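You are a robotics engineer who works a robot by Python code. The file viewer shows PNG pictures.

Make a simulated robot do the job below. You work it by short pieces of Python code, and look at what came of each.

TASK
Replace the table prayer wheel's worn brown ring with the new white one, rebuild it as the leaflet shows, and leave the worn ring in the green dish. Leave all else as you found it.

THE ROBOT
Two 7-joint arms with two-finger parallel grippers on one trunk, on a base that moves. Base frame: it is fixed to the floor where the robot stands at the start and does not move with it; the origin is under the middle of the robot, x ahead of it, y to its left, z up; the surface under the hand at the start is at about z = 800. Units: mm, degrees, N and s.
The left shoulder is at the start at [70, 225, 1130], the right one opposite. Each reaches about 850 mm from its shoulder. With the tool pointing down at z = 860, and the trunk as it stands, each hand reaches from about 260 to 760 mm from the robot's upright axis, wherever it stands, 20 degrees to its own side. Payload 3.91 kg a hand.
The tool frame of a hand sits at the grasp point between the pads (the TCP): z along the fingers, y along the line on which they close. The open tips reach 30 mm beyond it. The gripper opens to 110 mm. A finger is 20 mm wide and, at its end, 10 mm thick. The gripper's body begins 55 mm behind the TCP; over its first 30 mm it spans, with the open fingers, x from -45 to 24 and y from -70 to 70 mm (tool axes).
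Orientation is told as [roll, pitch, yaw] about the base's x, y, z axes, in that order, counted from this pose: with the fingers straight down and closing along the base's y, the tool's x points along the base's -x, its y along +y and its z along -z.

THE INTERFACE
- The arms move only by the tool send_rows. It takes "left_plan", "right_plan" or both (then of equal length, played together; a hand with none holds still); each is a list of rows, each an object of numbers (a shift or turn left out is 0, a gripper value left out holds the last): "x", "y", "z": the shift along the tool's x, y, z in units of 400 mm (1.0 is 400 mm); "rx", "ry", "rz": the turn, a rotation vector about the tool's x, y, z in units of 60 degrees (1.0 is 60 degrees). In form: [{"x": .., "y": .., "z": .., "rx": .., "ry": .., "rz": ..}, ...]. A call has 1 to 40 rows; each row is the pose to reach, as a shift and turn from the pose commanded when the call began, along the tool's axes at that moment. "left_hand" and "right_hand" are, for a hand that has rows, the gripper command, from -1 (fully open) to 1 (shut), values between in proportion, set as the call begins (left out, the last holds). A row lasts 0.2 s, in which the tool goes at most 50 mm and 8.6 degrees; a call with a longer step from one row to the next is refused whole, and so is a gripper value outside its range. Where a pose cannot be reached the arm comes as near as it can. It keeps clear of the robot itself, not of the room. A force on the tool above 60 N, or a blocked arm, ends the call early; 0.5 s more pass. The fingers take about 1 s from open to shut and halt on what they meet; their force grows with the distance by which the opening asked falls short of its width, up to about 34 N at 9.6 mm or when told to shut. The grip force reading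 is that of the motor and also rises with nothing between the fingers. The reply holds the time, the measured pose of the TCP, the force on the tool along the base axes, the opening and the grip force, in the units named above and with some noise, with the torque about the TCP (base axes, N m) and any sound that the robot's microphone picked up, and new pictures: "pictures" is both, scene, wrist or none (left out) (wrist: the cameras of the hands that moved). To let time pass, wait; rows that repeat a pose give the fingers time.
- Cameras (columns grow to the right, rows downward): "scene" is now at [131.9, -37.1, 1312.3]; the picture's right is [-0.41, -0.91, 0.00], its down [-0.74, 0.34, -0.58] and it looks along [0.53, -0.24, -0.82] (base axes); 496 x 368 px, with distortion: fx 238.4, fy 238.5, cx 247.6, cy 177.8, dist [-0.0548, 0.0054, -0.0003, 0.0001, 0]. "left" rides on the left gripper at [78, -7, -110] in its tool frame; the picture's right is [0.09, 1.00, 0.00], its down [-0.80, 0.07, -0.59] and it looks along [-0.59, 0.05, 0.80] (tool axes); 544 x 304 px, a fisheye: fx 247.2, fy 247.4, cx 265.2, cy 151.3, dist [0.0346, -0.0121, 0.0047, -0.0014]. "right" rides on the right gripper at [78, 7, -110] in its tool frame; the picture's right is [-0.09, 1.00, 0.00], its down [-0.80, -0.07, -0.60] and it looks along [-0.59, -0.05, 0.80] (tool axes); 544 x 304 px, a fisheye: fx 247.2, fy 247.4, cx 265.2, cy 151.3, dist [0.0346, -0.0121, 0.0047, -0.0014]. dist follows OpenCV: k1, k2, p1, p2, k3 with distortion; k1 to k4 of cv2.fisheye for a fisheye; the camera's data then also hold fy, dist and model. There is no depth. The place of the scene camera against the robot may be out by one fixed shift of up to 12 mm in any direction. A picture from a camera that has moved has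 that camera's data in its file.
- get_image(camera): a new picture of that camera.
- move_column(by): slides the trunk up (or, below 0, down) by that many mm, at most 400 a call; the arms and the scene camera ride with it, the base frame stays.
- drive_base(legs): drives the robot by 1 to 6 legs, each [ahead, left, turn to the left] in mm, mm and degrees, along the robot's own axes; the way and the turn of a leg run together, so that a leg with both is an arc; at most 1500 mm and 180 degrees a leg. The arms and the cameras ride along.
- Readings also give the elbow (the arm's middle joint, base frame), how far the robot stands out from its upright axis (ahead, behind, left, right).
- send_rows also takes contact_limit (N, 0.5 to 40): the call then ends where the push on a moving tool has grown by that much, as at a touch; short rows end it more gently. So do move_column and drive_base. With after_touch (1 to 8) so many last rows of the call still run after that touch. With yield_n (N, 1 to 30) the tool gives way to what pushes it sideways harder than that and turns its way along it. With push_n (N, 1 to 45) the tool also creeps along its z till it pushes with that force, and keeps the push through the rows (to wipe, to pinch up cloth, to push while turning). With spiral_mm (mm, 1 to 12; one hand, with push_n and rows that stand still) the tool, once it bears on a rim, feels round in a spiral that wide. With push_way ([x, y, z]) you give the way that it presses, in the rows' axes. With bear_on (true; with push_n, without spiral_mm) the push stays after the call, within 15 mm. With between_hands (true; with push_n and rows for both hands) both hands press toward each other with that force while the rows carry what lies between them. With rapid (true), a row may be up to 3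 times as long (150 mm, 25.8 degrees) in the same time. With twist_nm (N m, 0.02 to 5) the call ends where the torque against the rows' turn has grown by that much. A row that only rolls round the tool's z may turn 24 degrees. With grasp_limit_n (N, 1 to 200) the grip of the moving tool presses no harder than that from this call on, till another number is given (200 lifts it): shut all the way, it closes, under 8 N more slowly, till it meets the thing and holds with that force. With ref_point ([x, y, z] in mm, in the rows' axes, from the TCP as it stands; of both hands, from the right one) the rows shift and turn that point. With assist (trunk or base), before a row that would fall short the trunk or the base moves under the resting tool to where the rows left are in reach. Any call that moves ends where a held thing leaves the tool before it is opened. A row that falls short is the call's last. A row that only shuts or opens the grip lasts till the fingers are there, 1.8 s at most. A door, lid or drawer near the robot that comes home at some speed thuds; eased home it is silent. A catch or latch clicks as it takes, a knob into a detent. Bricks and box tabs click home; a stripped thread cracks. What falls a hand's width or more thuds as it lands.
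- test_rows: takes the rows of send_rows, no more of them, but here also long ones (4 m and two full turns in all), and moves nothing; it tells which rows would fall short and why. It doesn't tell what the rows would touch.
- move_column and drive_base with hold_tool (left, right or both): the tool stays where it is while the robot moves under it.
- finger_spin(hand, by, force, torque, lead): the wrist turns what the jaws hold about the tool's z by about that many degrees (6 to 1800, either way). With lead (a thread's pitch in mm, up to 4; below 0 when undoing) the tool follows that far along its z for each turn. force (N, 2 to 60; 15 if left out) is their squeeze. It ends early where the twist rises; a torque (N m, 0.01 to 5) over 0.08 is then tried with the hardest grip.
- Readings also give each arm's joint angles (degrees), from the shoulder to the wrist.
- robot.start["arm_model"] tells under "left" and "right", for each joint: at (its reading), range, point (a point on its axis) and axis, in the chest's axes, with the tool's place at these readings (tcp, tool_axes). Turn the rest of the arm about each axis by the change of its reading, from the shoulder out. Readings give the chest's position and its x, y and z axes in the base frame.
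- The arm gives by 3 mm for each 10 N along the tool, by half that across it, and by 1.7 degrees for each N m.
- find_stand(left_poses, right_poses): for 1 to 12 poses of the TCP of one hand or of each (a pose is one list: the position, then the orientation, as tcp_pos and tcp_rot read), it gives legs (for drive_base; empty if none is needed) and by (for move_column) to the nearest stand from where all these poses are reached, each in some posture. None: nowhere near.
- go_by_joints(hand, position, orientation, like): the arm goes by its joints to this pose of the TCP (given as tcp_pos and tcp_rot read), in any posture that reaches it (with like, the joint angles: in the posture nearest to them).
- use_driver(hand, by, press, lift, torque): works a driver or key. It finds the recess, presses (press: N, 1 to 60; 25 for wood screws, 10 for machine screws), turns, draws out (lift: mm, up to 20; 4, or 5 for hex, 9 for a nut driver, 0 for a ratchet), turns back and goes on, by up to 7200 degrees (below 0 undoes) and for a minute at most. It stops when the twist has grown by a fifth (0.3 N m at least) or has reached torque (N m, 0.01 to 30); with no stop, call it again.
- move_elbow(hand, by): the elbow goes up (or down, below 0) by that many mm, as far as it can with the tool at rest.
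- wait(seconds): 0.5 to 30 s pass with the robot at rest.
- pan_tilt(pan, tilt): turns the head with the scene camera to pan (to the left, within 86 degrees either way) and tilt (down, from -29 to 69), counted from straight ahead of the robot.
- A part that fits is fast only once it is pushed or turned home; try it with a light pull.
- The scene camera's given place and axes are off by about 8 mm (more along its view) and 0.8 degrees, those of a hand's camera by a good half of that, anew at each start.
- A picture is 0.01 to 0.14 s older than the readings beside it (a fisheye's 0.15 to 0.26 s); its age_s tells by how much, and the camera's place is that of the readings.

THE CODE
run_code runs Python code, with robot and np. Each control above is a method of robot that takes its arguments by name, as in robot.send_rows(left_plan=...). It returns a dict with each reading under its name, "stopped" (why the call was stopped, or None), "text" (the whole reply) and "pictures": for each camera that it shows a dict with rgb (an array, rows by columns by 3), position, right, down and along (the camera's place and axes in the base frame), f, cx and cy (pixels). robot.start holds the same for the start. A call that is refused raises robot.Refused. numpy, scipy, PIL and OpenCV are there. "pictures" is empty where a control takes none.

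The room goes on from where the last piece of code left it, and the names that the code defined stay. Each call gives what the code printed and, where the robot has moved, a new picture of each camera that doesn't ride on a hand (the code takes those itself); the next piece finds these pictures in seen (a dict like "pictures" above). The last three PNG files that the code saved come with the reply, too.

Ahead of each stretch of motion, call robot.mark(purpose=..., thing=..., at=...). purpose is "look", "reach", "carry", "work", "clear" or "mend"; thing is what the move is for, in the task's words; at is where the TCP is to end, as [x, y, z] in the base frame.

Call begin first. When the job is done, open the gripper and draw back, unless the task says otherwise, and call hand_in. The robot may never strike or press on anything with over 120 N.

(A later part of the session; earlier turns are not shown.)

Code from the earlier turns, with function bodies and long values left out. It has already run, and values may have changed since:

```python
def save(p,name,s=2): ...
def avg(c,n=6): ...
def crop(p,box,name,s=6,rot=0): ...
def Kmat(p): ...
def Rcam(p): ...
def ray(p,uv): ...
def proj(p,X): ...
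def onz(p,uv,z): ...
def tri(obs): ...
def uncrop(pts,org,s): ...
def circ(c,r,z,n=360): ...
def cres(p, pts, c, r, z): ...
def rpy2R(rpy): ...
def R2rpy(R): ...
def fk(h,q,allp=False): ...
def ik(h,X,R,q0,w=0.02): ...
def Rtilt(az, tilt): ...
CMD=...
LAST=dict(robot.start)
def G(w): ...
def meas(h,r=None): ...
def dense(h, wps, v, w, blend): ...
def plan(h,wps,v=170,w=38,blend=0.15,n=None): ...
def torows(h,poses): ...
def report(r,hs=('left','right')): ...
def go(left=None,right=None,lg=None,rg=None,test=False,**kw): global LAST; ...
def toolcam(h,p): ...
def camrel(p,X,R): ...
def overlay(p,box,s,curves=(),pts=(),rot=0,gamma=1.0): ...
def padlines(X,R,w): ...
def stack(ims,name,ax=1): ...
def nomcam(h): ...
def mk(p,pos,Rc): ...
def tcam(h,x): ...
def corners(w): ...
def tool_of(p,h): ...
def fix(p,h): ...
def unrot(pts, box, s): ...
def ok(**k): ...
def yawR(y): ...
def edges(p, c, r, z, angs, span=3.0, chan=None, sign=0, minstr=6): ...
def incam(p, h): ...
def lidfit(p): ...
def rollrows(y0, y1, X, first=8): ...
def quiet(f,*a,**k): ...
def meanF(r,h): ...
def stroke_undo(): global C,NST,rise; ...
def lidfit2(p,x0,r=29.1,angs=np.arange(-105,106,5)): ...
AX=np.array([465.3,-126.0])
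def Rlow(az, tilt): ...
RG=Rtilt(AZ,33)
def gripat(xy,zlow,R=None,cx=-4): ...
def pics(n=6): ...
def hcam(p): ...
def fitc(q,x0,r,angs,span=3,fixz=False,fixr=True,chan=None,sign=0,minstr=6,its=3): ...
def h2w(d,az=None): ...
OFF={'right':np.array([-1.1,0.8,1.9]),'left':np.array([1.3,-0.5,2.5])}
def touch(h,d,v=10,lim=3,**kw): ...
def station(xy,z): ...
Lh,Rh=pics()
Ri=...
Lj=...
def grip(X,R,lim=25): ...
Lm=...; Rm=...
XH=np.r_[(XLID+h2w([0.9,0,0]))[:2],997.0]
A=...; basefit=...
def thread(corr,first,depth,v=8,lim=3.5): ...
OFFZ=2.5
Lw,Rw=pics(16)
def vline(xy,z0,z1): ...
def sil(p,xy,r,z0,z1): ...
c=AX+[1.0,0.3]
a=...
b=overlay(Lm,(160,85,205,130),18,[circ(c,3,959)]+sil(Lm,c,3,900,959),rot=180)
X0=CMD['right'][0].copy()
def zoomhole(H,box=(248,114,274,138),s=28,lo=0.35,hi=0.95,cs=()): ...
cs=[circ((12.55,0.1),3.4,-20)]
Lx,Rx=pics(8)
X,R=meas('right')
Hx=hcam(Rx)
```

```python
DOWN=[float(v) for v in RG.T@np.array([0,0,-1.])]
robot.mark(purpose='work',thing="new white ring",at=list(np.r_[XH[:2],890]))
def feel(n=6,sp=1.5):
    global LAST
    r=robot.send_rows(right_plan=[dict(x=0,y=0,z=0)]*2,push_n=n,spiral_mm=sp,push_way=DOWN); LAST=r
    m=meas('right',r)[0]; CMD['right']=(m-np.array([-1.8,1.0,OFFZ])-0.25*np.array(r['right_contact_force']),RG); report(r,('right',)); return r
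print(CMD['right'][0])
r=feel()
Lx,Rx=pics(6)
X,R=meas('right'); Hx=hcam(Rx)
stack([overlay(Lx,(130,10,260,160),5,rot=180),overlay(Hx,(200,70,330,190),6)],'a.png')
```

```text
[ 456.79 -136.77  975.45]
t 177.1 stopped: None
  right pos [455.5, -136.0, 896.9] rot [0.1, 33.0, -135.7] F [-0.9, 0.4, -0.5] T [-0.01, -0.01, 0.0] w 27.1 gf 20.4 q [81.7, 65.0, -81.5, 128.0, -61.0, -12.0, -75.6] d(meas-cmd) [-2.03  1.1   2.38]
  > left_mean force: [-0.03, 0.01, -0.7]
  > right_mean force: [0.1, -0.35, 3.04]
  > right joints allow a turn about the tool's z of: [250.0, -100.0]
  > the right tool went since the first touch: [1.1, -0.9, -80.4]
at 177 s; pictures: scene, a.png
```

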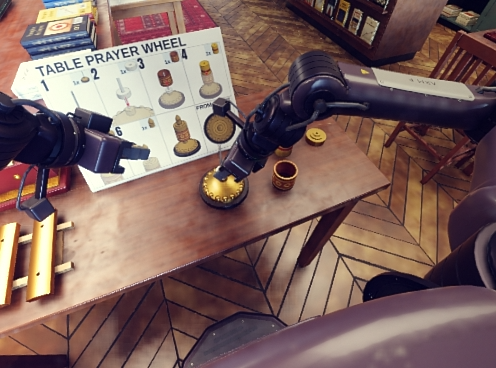

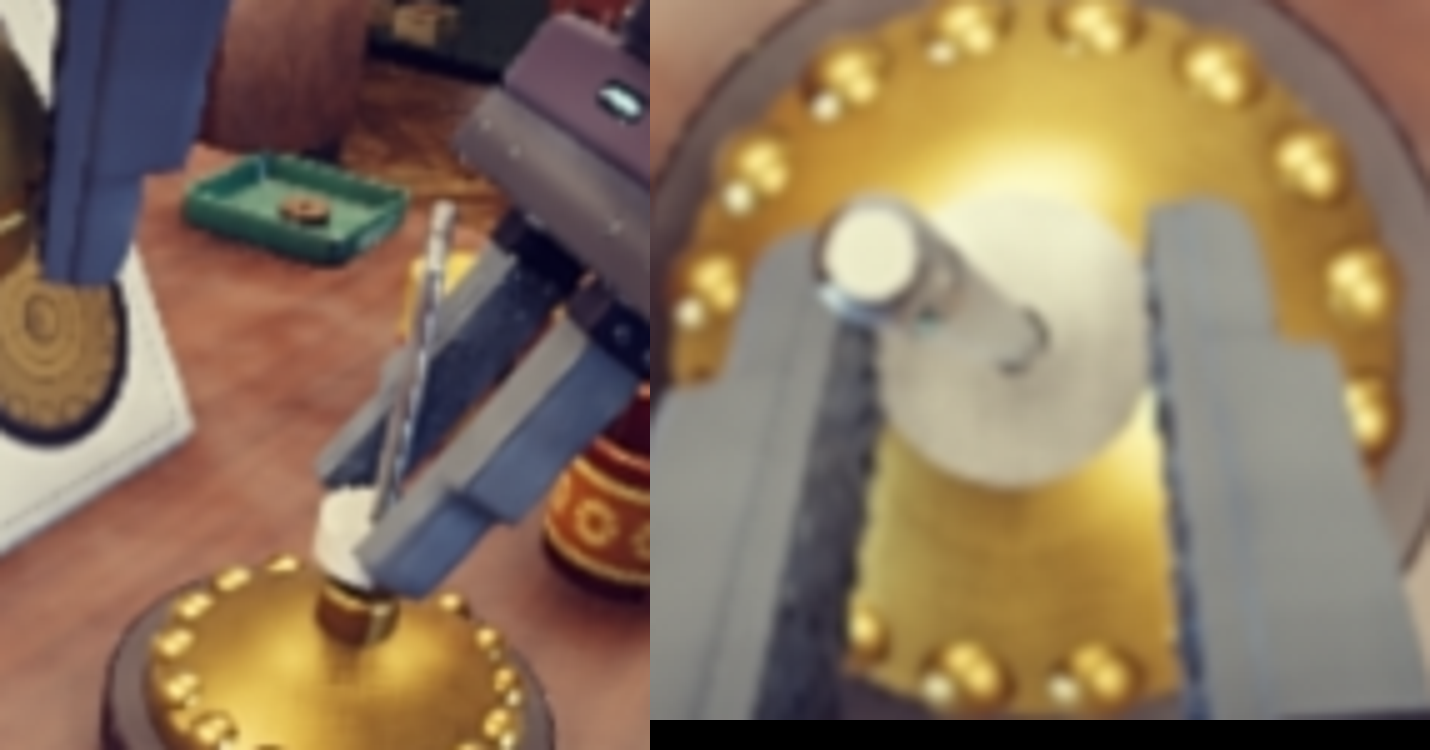

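```python
CMD['right']=(CMD['right'][0],rpy2R([0.05,33.0,-135.6]))
OFF['right']=np.array([-1.8,1.0,2.5])
r=touch('right',[0,0,-12],v=8,lim=4)
Ly,Ry=pics(4)
stack([overlay(Ly,(150,10,230,100),9,rot=180),overlay(Ry,(200,70,330,190),6)],'a.png')
```

```text
t 179.2 stopped: stopped in row 8 (right hand): the force on the tool changed by as much as was asked; the commanded pose now lies on the row's line, as far along as the tool got
  right pos [456.3, -136.5, 889.6] rot [-0.1, 33.2, -135.8] F [0.6, 2.8, -0.5] T [0.03, -0.03, 0.0] w 27.1 gf 20.1 q [80.5, 65.3, -81.9, 127.9, -59.7, -12.9, -76.7] d(meas-cmd) [0. 0. 0.]
  > right joints allow a turn about the tool's z of: [250.0, -90.0]
  > stopped in row 8 (right hand): the force on the tool changed by as much as was asked; the commanded pose now lies on the row's line, as far along as the tool got
at 179 s; pictures: scene, a.png
```

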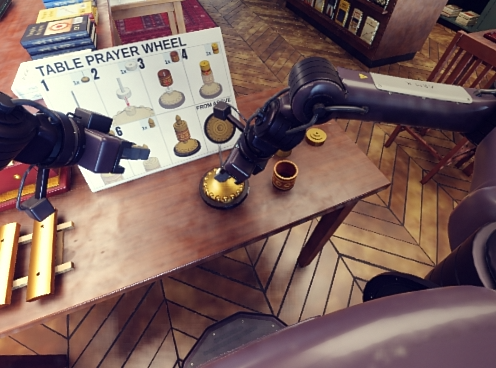

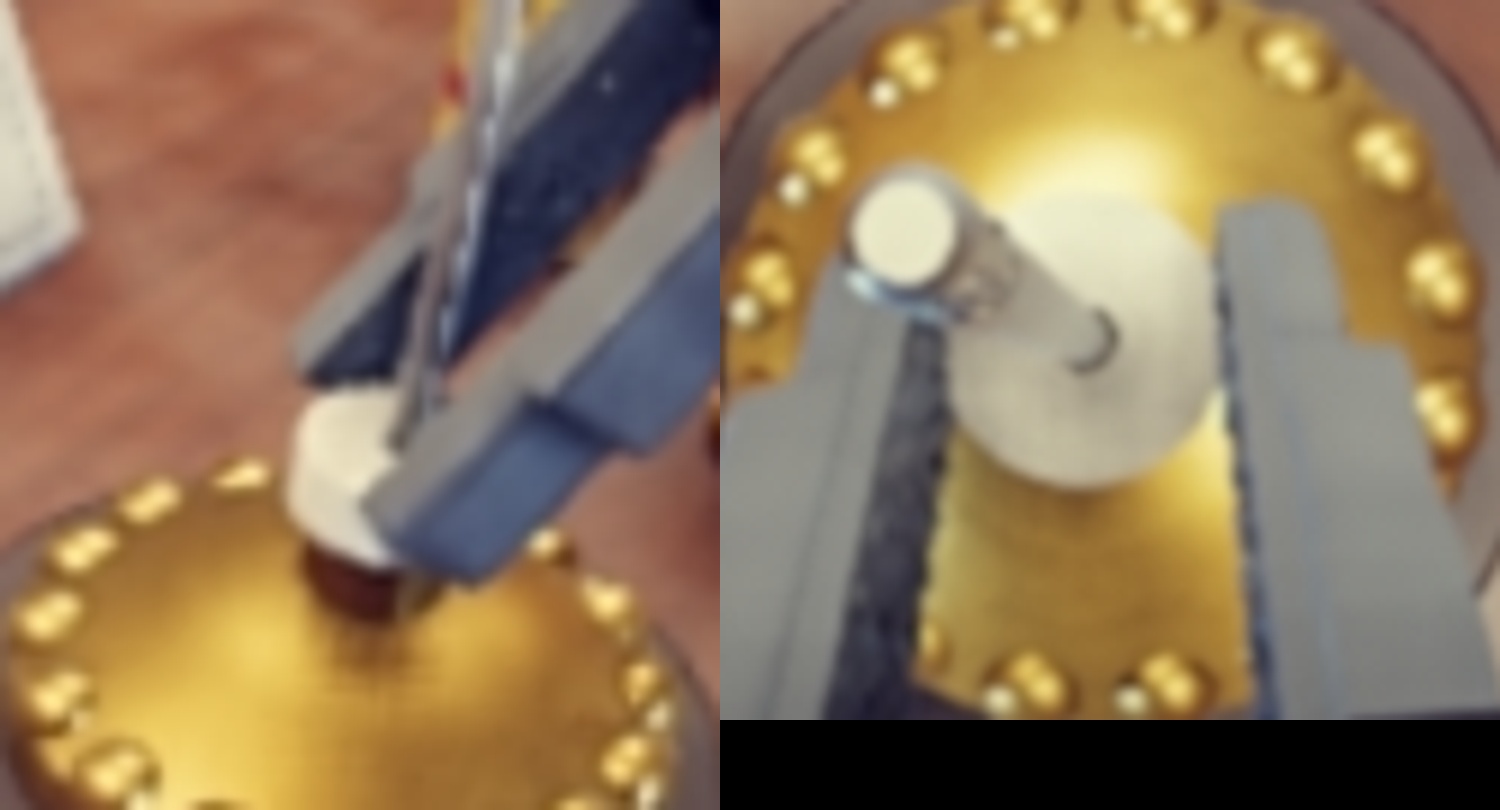

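```python
X0,Rc0=CMD['right']
robot.mark(purpose='clear',thing="new white ring",at=list(X0+h2w([-45,-5,35])))
r=go(right=[CMD['right']],rg=76)
SD2=np.array([414.4,-283.05,856.2])-OFF['right']
robot.mark(purpose='reach',thing="prayer wheel's drum",at=list(SD2))
pl=plan('right',[(X0+h2w([-8,0,14]),Rc0,70),(X0+h2w([-48,-5,36]),RG,130),(SD2+[0,6,58],RG),(SD2+[0,0,28],RG,100),(SD2,RG,60)],v=180)
if ok(right=pl):
    r=go(right=pl)
    Lz,Rz=pics()
    X,R=meas('right'); Hz=hcam(Rz)
    xd=fitc(Hz,[13,0,-5.5],28.5,np.arange(0,360,6),span=4,fixz=True,fixr=False); print('drum',xd)
    print('ref',fitc(hcam(Rm),[13,0,-5.5],28.5,np.r_[np.arange(-60,61,6),np.arange(120,241,6)],span=4,fixz=True,fixr=False))
    stack([overlay(Lz,(110,10,240,150),6,rot=180),overlay(Hz,(170,50,370,200),5,[circ(xd[0][:2],xd[0][3],-5.5)])],'a.png')
```

```text
t 180.3 stopped: None
  right pos [456.3, -137.2, 889.9] rot [-0.3, 33.1, -135.8] F [0.5, -0.2, -0.5] T [0.0, 0.0, -0.01] w 75.8 gf 0.1 q [80.4, 65.4, -81.9, 127.6, -59.6, -12.5, -77.0] d(meas-cmd) [-1.23 -0.1   2.67]
  > left_mean force: [-0.01, 0.02, -0.49]
  > right_mean force: [0.06, 0.74, 0.35]
  > right joints allow a turn about the tool's z of: [250.0, -90.0]
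13 rows: every row is in reach
t 183.2 stopped: None
  right pos [415.0, -283.8, 853.6] rot [-0.4, 33.1, -135.1] F [0.3, -0.5, 0.0] T [-0.04, -0.02, 0.0] w 75.8 gf 0.2 q [72.1, 94.7, -83.8, 128.4, -47.5, 1.3, -103.1] d(meas-cmd) [-1.2   0.25 -0.1 ]
  > right joints allow a turn about the tool's z of: [270.0, -60.0]
drum (array([12.71,  0.94, -5.5 , 28.99]), 60, 0.09008181121649322)
ref (array([11.73,  0.33, -5.5 , 28.63]), 42, 0.09642312727959296)
at 183 s; pictures: scene, a.png
```

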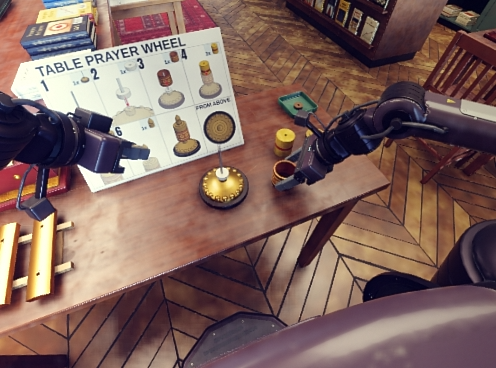

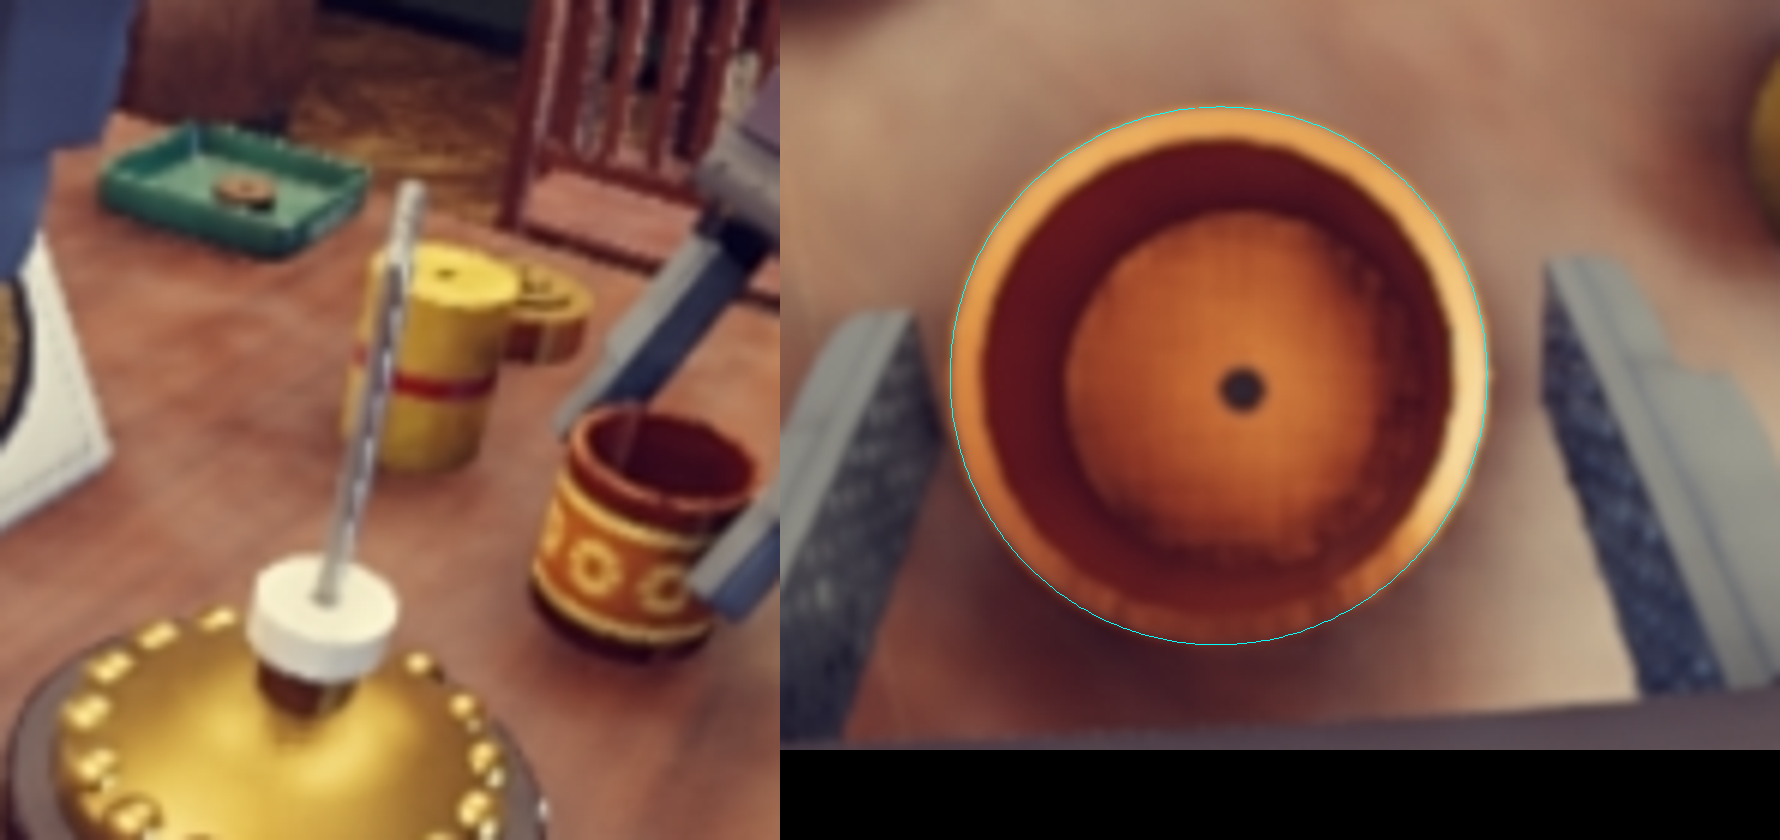

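```python
SD2=CMD['right'][0]+h2w([0,0.6,0])
r=grip(SD2,RG,30)
Hd=hcam(pics(4)[1])
AR=np.r_[np.arange(-60,61,6),np.arange(120,241,6)]
print('rim',fitc(Hd,[12.7,0.3,-3.8],28.63,AR,span=3))
DH=fitc(Hd,[12.7,0.3,-52.5],3.3,np.arange(0,360,10),span=3,fixz=True,fixr=False,chan=[1,0,0],sign=1); print('hole',DH)
XH=np.array([457.4,-136.4,1019.0])
robot.mark(purpose='carry',thing="prayer wheel's drum",at=[457.4,-136.4,924])
pl=plan('right',[(SD2+[0,0,45],RG,120),(np.array([435,-235,1010.]),RG),(XH+[-3,-20,22],RG),(XH+[0,0,14],RG,80),(XH,RG,35)],v=190)
if 55<r['right_gripper_width']<59 and ok(right=pl):
    r=go(right=pl)
    La2,Ra2=pics(8)
    X,R=meas('right'); H=hcam(Ra2)
    print('rim',fitc(H,[12.7,0.3,-3.8],28.63,AR,span=3))
    stack([overlay(La2,(140,80,220,170),8,rot=180),zoomhole(H,(250,114,280,142),26,0.0,0.7,[circ(DH[0][:2],3.3,-52.5),circ(DH[0][:2],2,957-X[2])])],'a.png')
```

```text
t 185.8 stopped: None
  right pos [415.2, -283.4, 853.8] rot [-0.2, 33.2, -135.3] F [-1.0, 0.3, 0.4] T [-0.03, 0.0, 0.01] w 57.1 gf 29.6 q [72.0, 94.7, -83.7, 128.4, -47.4, 1.2, -103.0] d(meas-cmd) [-0.58  0.23  0.1 ]
  > left_mean force: [-0.05, 0.13, -0.98]
  > right_mean force: [-0.28, 0.7, 0.18]
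  > right joints allow a turn about the tool's z of: [270.0, -60.0]
rim (array([13.55,  0.3 , -3.52, 28.63]), 42, 0.09590223820324043)
hole (array([ 13.24,   0.3 , -52.5 ,   3.04]), 36, 0.006353194619746861)
14 rows: every row is in reach
t 188.7 stopped: None
  right pos [458.7, -136.3, 1020.0] rot [-0.1, 33.1, -135.2] F [-0.3, -0.2, -3.3] T [-0.03, 0.0, 0.02] w 57.1 gf 30.3 q [100.7, 62.3, -76.5, 127.0, -74.2, 5.3, -65.6] d(meas-cmd) [1.3 0.1 1. ]
  > right joints allow a turn about the tool's z of: [240.0, -100.0]
rim (array([13.72,  0.4 , -4.  , 28.63]), 42, 0.10621762355630197)
at 189 s; pictures: scene, a.png
```

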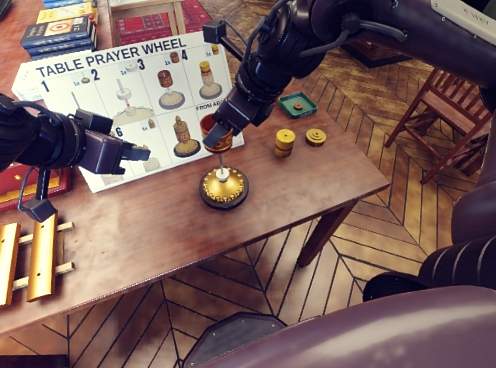

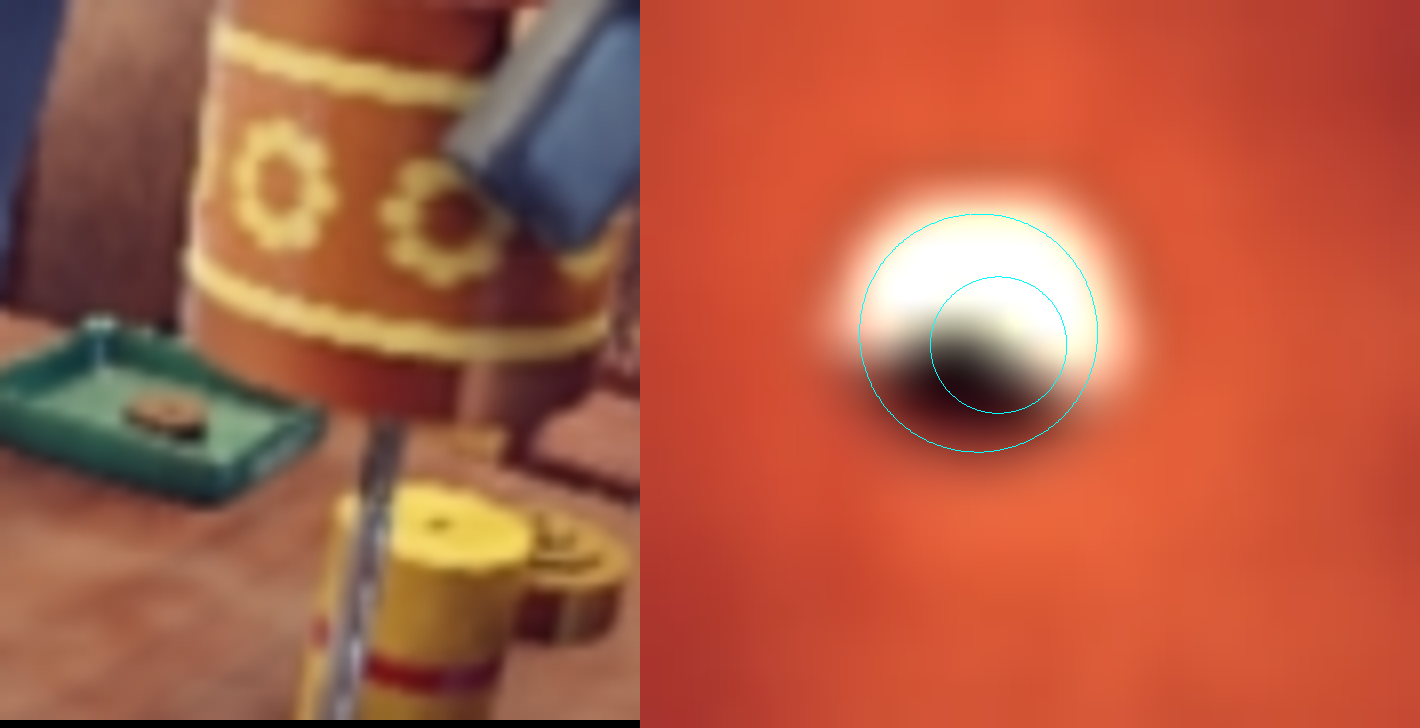

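```python
X=CMD['right'][0]
r=go(right=plan('right',[(X+h2w([-1.2,1.1,-4.5]),RG)],v=12))
La2,Ra2=pics(10)
X,R=meas('right'); H=hcam(Ra2)
stack([overlay(La2,(140,80,220,170),8,rot=180),zoomhole(H,(250,114,280,142),26,0.0,0.95,[circ(DH[0][:2],3.3,-52.5),circ(DH[0][:2],2,957-X[2])])],'a.png')
```

```text
t 189.8 stopped: None
  right pos [454.0, -137.8, 1016.2] rot [-0.2, 33.2, -135.3] F [-0.2, 0.3, -1.7] T [-0.03, 0.03, 0.01] w 57.1 gf 29.9 q [100.2, 62.9, -76.5, 127.9, -73.9, 4.9, -65.4] d(meas-cmd) [-1.77 -1.33  1.7 ]
  > right joints allow a turn about the tool's z of: [240.0, -100.0]
at 190 s; pictures: scene, a.png
```

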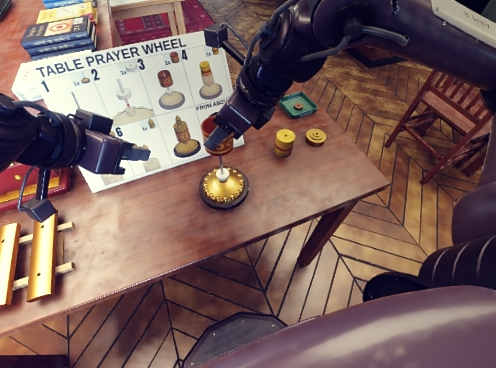

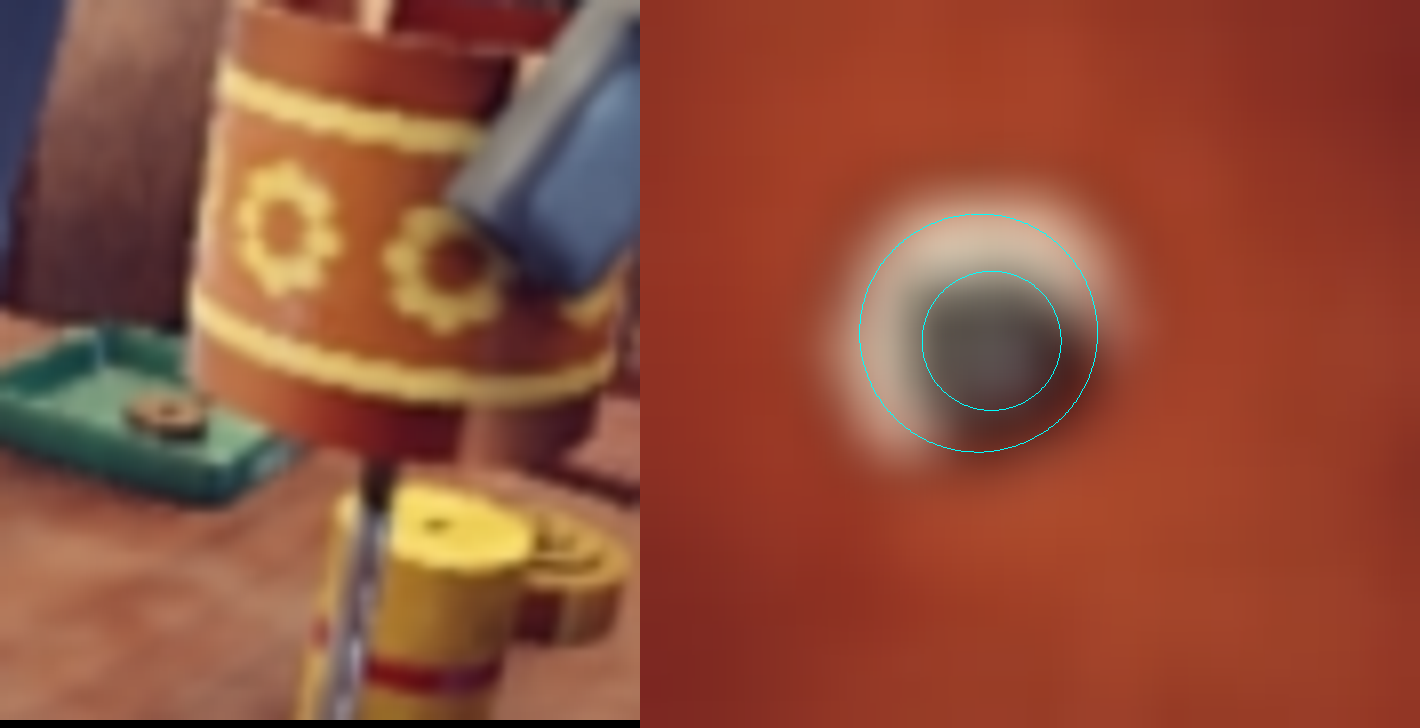

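```python
OFFZ=1.7
r=thread((-0.25,-0.05),3,24,v=8,lim=5)
La2,Ra2=pics(8)
X,R=meas('right'); H=hcam(Ra2)
stack([overlay(La2,(140,60,220,150),8,rot=180),zoomhole(H,(245,112,280,142),24,0.0,0.95,[circ(DH[0][:2],3.3,-52.5),circ(DH[0][:2],2,957-X[2])])],'a.png')
```

```text
t 192.8 stopped: stopped in row 12 (right hand): the force on the tool changed by as much as was asked; the commanded pose now lies on the row's line, as far along as the tool got
  right pos [453.9, -137.8, 1000.8] rot [-0.2, 33.2, -135.3] F [-0.2, 0.3, -0.8] T [-0.03, 0.01, 0.01] w 57.1 gf 30.0 q [98.1, 63.5, -77.4, 128.4, -72.1, 2.7, -66.4] d(meas-cmd) [0. 0. 0.]
  > right joints allow a turn about the tool's z of: [240.0, -100.0]
  > stopped in row 12 (right hand): the force on the tool changed by as much as was asked; the commanded pose now lies on the row's line, as far along as the tool got
at 193 s; pictures: scene, a.png
```

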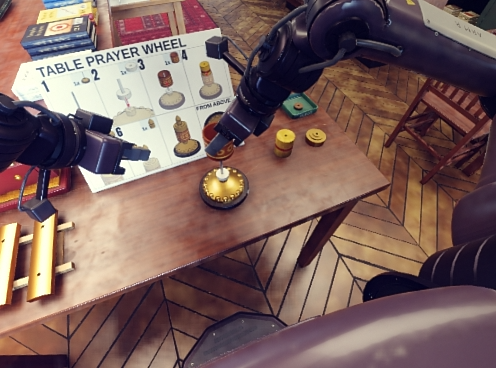

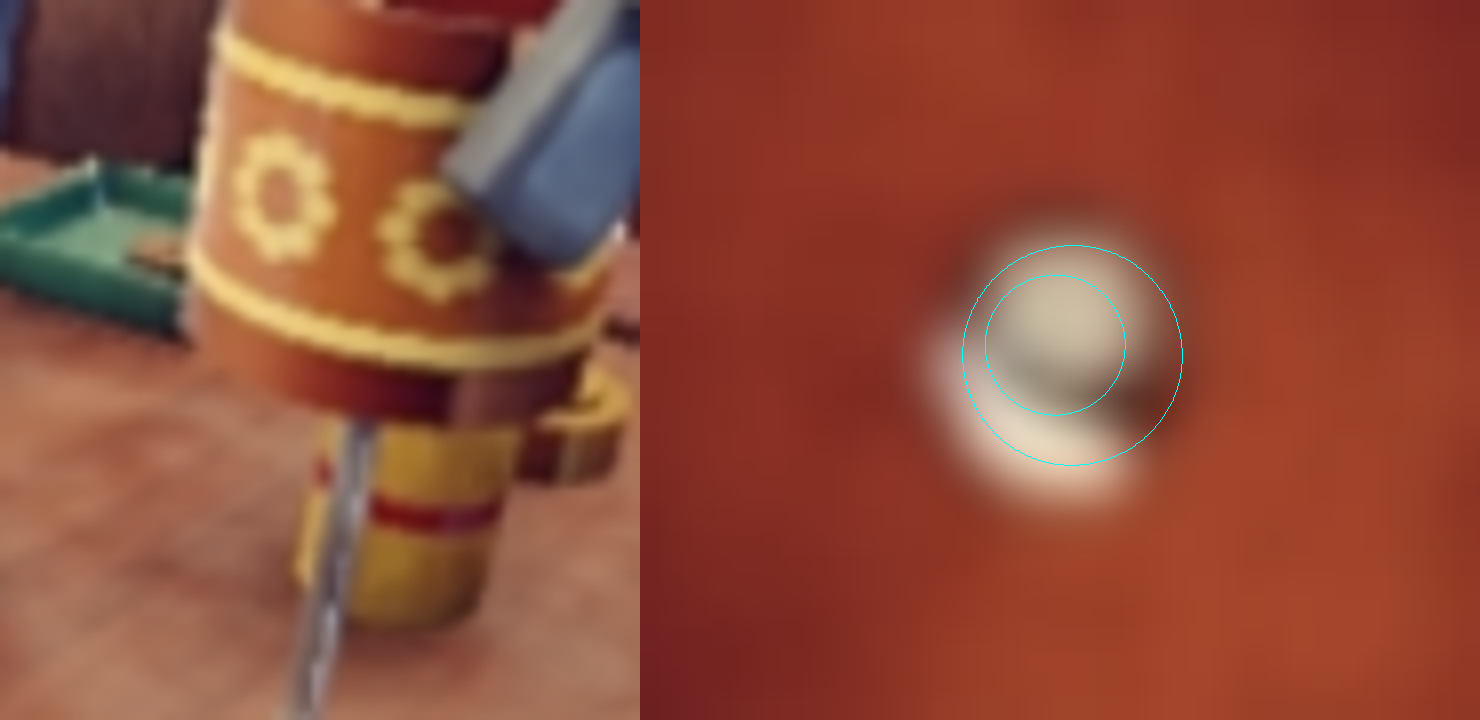

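```python
X0=CMD['right'][0].copy()
r=go(right=[(X0+h2w([0.7,-0.35,0.0]),RG)])
robot.mark(purpose='work',thing="prayer wheel's drum",at=[457.4,-136.4,924])
r=feel(6,1.5)
La3,Ra3=pics(6)
stack([overlay(La3,(130,10,260,160),6,rot=180),overlay(Ra3,(190,50,350,200),6)],'a.png')
```

```text
t 193.1 stopped: None
  right pos [454.0, -137.9, 1000.9] rot [-0.2, 33.1, -135.2] F [-0.7, 1.1, -1.8] T [-0.02, 0.02, 0.0] w 57.1 gf 30.3 q [98.1, 63.5, -77.4, 128.4, -72.2, 2.8, -66.4] d(meas-cmd) [-2.37 -1.46  1.6 ]
  > right joints allow a turn about the tool's z of: [240.0, -100.0]
t 216.8 stopped: None
  right pos [454.7, -137.0, 922.9] rot [0.1, 33.0, -134.5] F [0.1, -3.5, 2.9] T [-0.17, -0.03, -0.05] w 57.1 gf 30.0 q [84.6, 64.9, -79.6, 128.6, -64.1, -8.6, -74.0] d(meas-cmd) [-1.78  0.12  2.43]
  > left_mean force: [-0.01, 0.08, -0.77]
  > right_mean force: [0.01, -0.43, 1.45]
  > right joints allow a turn about the tool's z of: [250.0, -100.0]
  > the right tool went since the first touch: [-0.4, 0.3, 0.1]
at 217 s; pictures: scene, a.png
```

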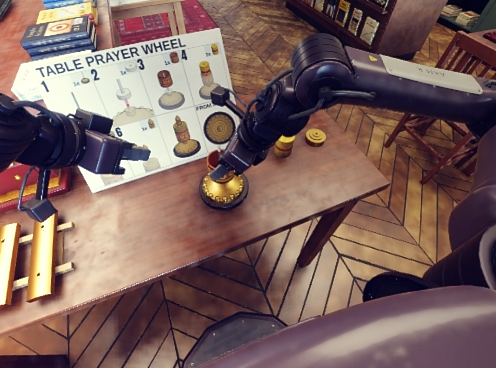

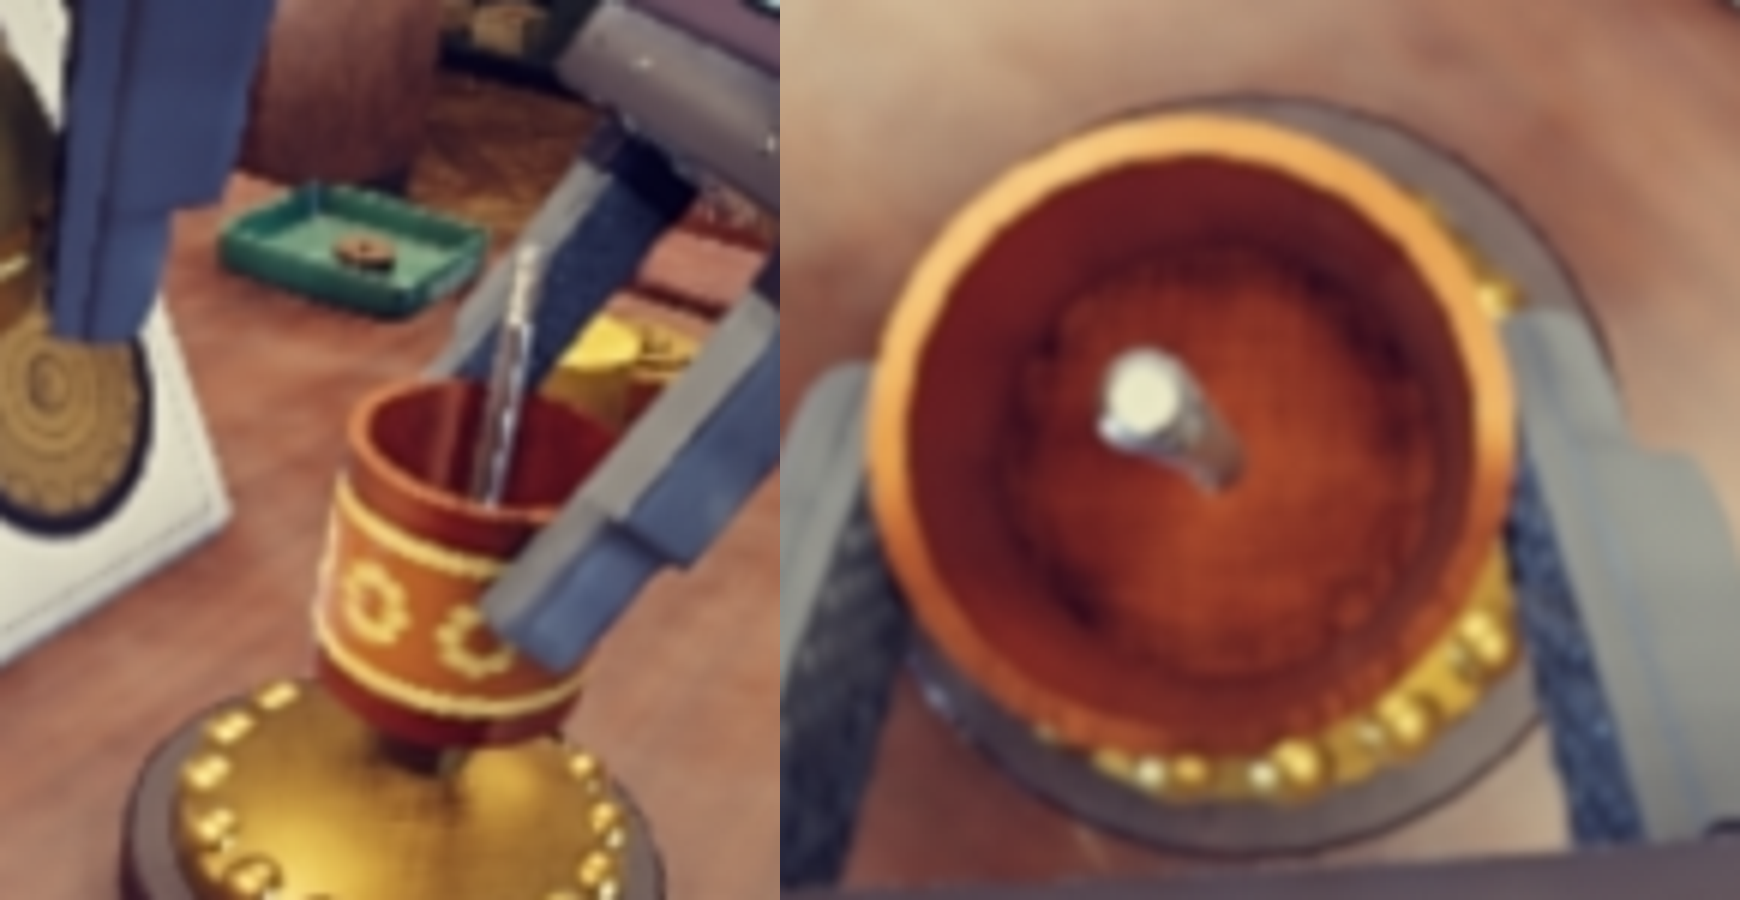

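```python
X0=CMD['right'][0].copy(); Rc0=rpy2R([0.05,33.0,-134.55]); CMD['right']=(X0,Rc0)
robot.mark(purpose='clear',thing="prayer wheel's drum",at=list(X0+h2w([-30,0,50])))
r=go(right=[CMD['right']],rg=76)
OFF['right']=np.array([-1.6,0.6,2.0])
SR2=np.array([510.1,-335.8,879.6])-OFF['right']
robot.mark(purpose='reach',thing="prayer wheel's yellow roll",at=list(SR2))
pl=plan('right',[(X0+h2w([-4,0,32]),Rc0,90),(X0+h2w([-38,-4,56]),RG,140),(np.array([465,-250,965.]),RG),(SR2+[-2,4,42],RG),(SR2+[0,0,20],RG,90),(SR2,RG,50)],v=190)
if ok(right=pl):
    r=go(right=pl)
    Lb2,Rb2=pics()
    X,R=meas('right'); H=hcam(Rb2)
    xd=fitc(H,[11,0,-19.5],24.6,np.arange(0,360,6),span=5,fixz=True,fixr=False); print('roll',xd)
    print('ref',fitc(hcam(Ri),[11,0,-19.5],24.6,AR,span=4,fixz=True,fixr=False))
    stack([overlay(Lb2,(110,10,240,150),6,rot=180),overlay(H,(170,50,370,200),5,[circ(xd[0][:2],xd[0][3],-19.5)])],'a.png')
```

```text
t 218.4 stopped: None
  right pos [455.0, -137.0, 923.3] rot [-0.1, 33.0, -134.4] F [0.0, 0.4, 0.5] T [0.0, -0.02, 0.0] w 76.1 gf 0.2 q [84.7, 64.9, -79.5, 128.5, -64.2, -8.3, -74.1] d(meas-cmd) [-1.48  0.12  2.83]
  > left_mean force: [-0.31, 0.18, -0.97]
  > right_mean force: [-0.2, -0.16, -0.05]
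  > right joints allow a turn about the tool's z of: [250.0, -100.0]
15 rows: every row is in reach
t 221.5 stopped: None
  right pos [508.8, -334.9, 878.6] rot [-0.1, 33.1, -135.4] F [0.3, 0.6, -0.1] T [0.0, 0.01, 0.03] w 76.1 gf 0.1 q [75.9, 82.6, -79.2, 106.2, -56.3, 9.1, -109.4] d(meas-cmd) [-2.9  1.5  1. ]
  > right joints allow a turn about the tool's z of: [280.0, -60.0]
roll (array([ 11.27,  -2.04, -19.5 ,  24.6 ]), 60, 0.09698571458152344)
ref (array([ 11.46,   0.38, -19.5 ,  24.7 ]), 42, 0.09836748453754487)
at 222 s; pictures: scene, a.png
```

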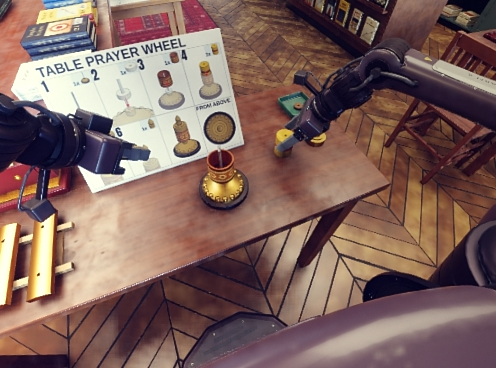

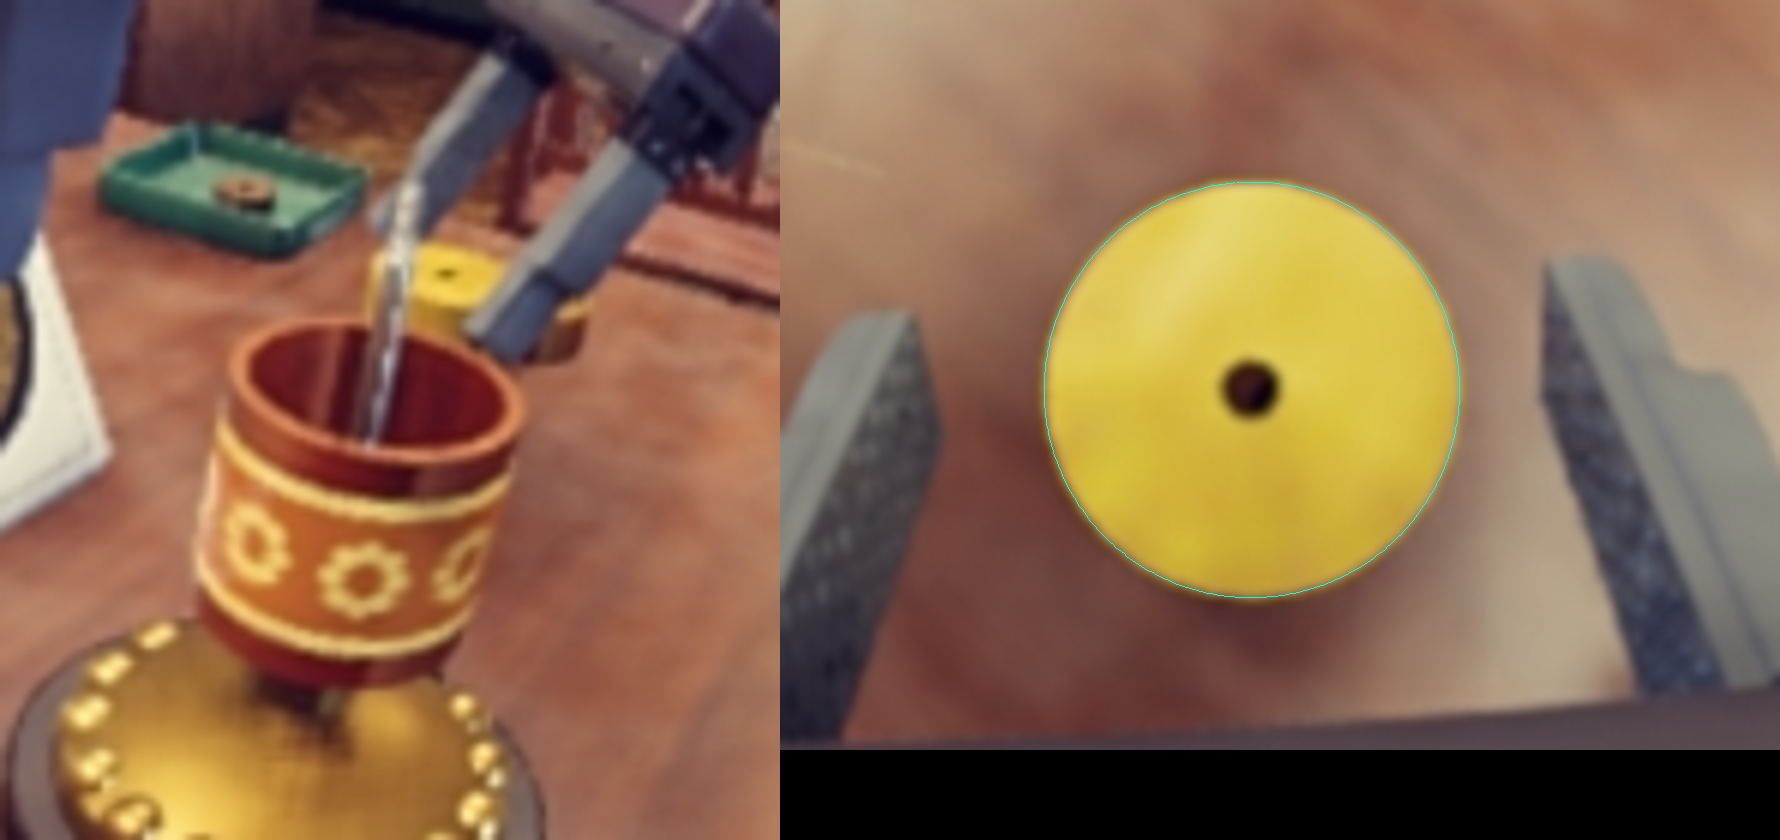

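```python
SR2=CMD['right'][0]+h2w([0,-1.8,0])
r=grip(SR2,RG,28)
Lc2,Rc2=pics(4)
print('roll',fitc(hcam(Rc2),[11.3,0.3,-19.5],24.7,AR,span=3))
XH=np.array([457.9,-135.6,1044.0])
robot.mark(purpose='carry',thing="prayer wheel's yellow roll",at=[457.9,-135.6,952])
pl=plan('right',[(SR2+[0,0,45],RG,120),(np.array([490,-265,1035.]),RG),(XH+[4,-22,22],RG),(XH+[0,0,15],RG,80),(XH,RG,35)],v=190)
if 46<r['right_gripper_width']<51 and ok(right=pl):
    r=go(right=pl)
    Ld2,Rd2=pics(10); Sd2=avg('scene',10)
    X,R=meas('right'); H=hcam(Rd2)
    print('roll',fitc(H,[11.3,0.3,-19.5],24.7,np.r_[np.arange(-25,61,5),np.arange(120,160,5)],span=3),'ref',fitc(hcam(Rh),[11.3,0.3,-19.5],24.7,np.r_[np.arange(-25,61,5),np.arange(120,160,5)],span=3))
    stack([overlay(Lh,(140,90,220,190),9,rot=180),overlay(Ld2,(140,90,220,190),9,rot=180)],'a.png')
    stack([overlay(Rh,(205,75,325,195),7),overlay(Rd2,(205,75,325,195),7)],'b.png')
```

```text
t 222.9 stopped: None
  right pos [508.9, -335.0, 878.2] rot [0.0, 33.3, -135.4] F [0.6, 0.4, 0.5] T [0.08, 0.03, 0.02] w 49.2 gf 26.6 q [75.7, 82.5, -79.2, 105.9, -55.9, 9.2, -109.8] d(meas-cmd) [-4.07  2.67  0.6 ]
  > left_mean force: [-0.03, -0.03, -0.76]
  > right_mean force: [0.03, 0.18, 0.05]
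  > right joints allow a turn about the tool's z of: [280.0, -60.0]
roll (array([ 10.89,   0.42, -16.98,  24.7 ]), 42, 0.10157497208423266)
15 rows: every row is in reach
t 226.1 stopped: None
  right pos [456.3, -133.6, 1044.0] rot [-0.2, 33.1, -135.4] F [0.2, 0.0, -0.2] T [0.02, 0.02, -0.02] w 48.5 gf 25.1 q [111.5, 61.2, -83.9, 126.1, -72.7, 9.9, -62.9] d(meas-cmd) [-1.6  2.   0. ]
  > right joints allow a turn about the tool's z of: [230.0, -110.0]
roll (array([ 10.93,   0.36, -17.3 ,  24.7 ]), 26, 0.014447248751280213) ref (array([ 11.47,   0.37, -19.71,  24.7 ]), 26, 0.09791872261116372)
at 226 s; pictures: scene, a.png, b.png
```

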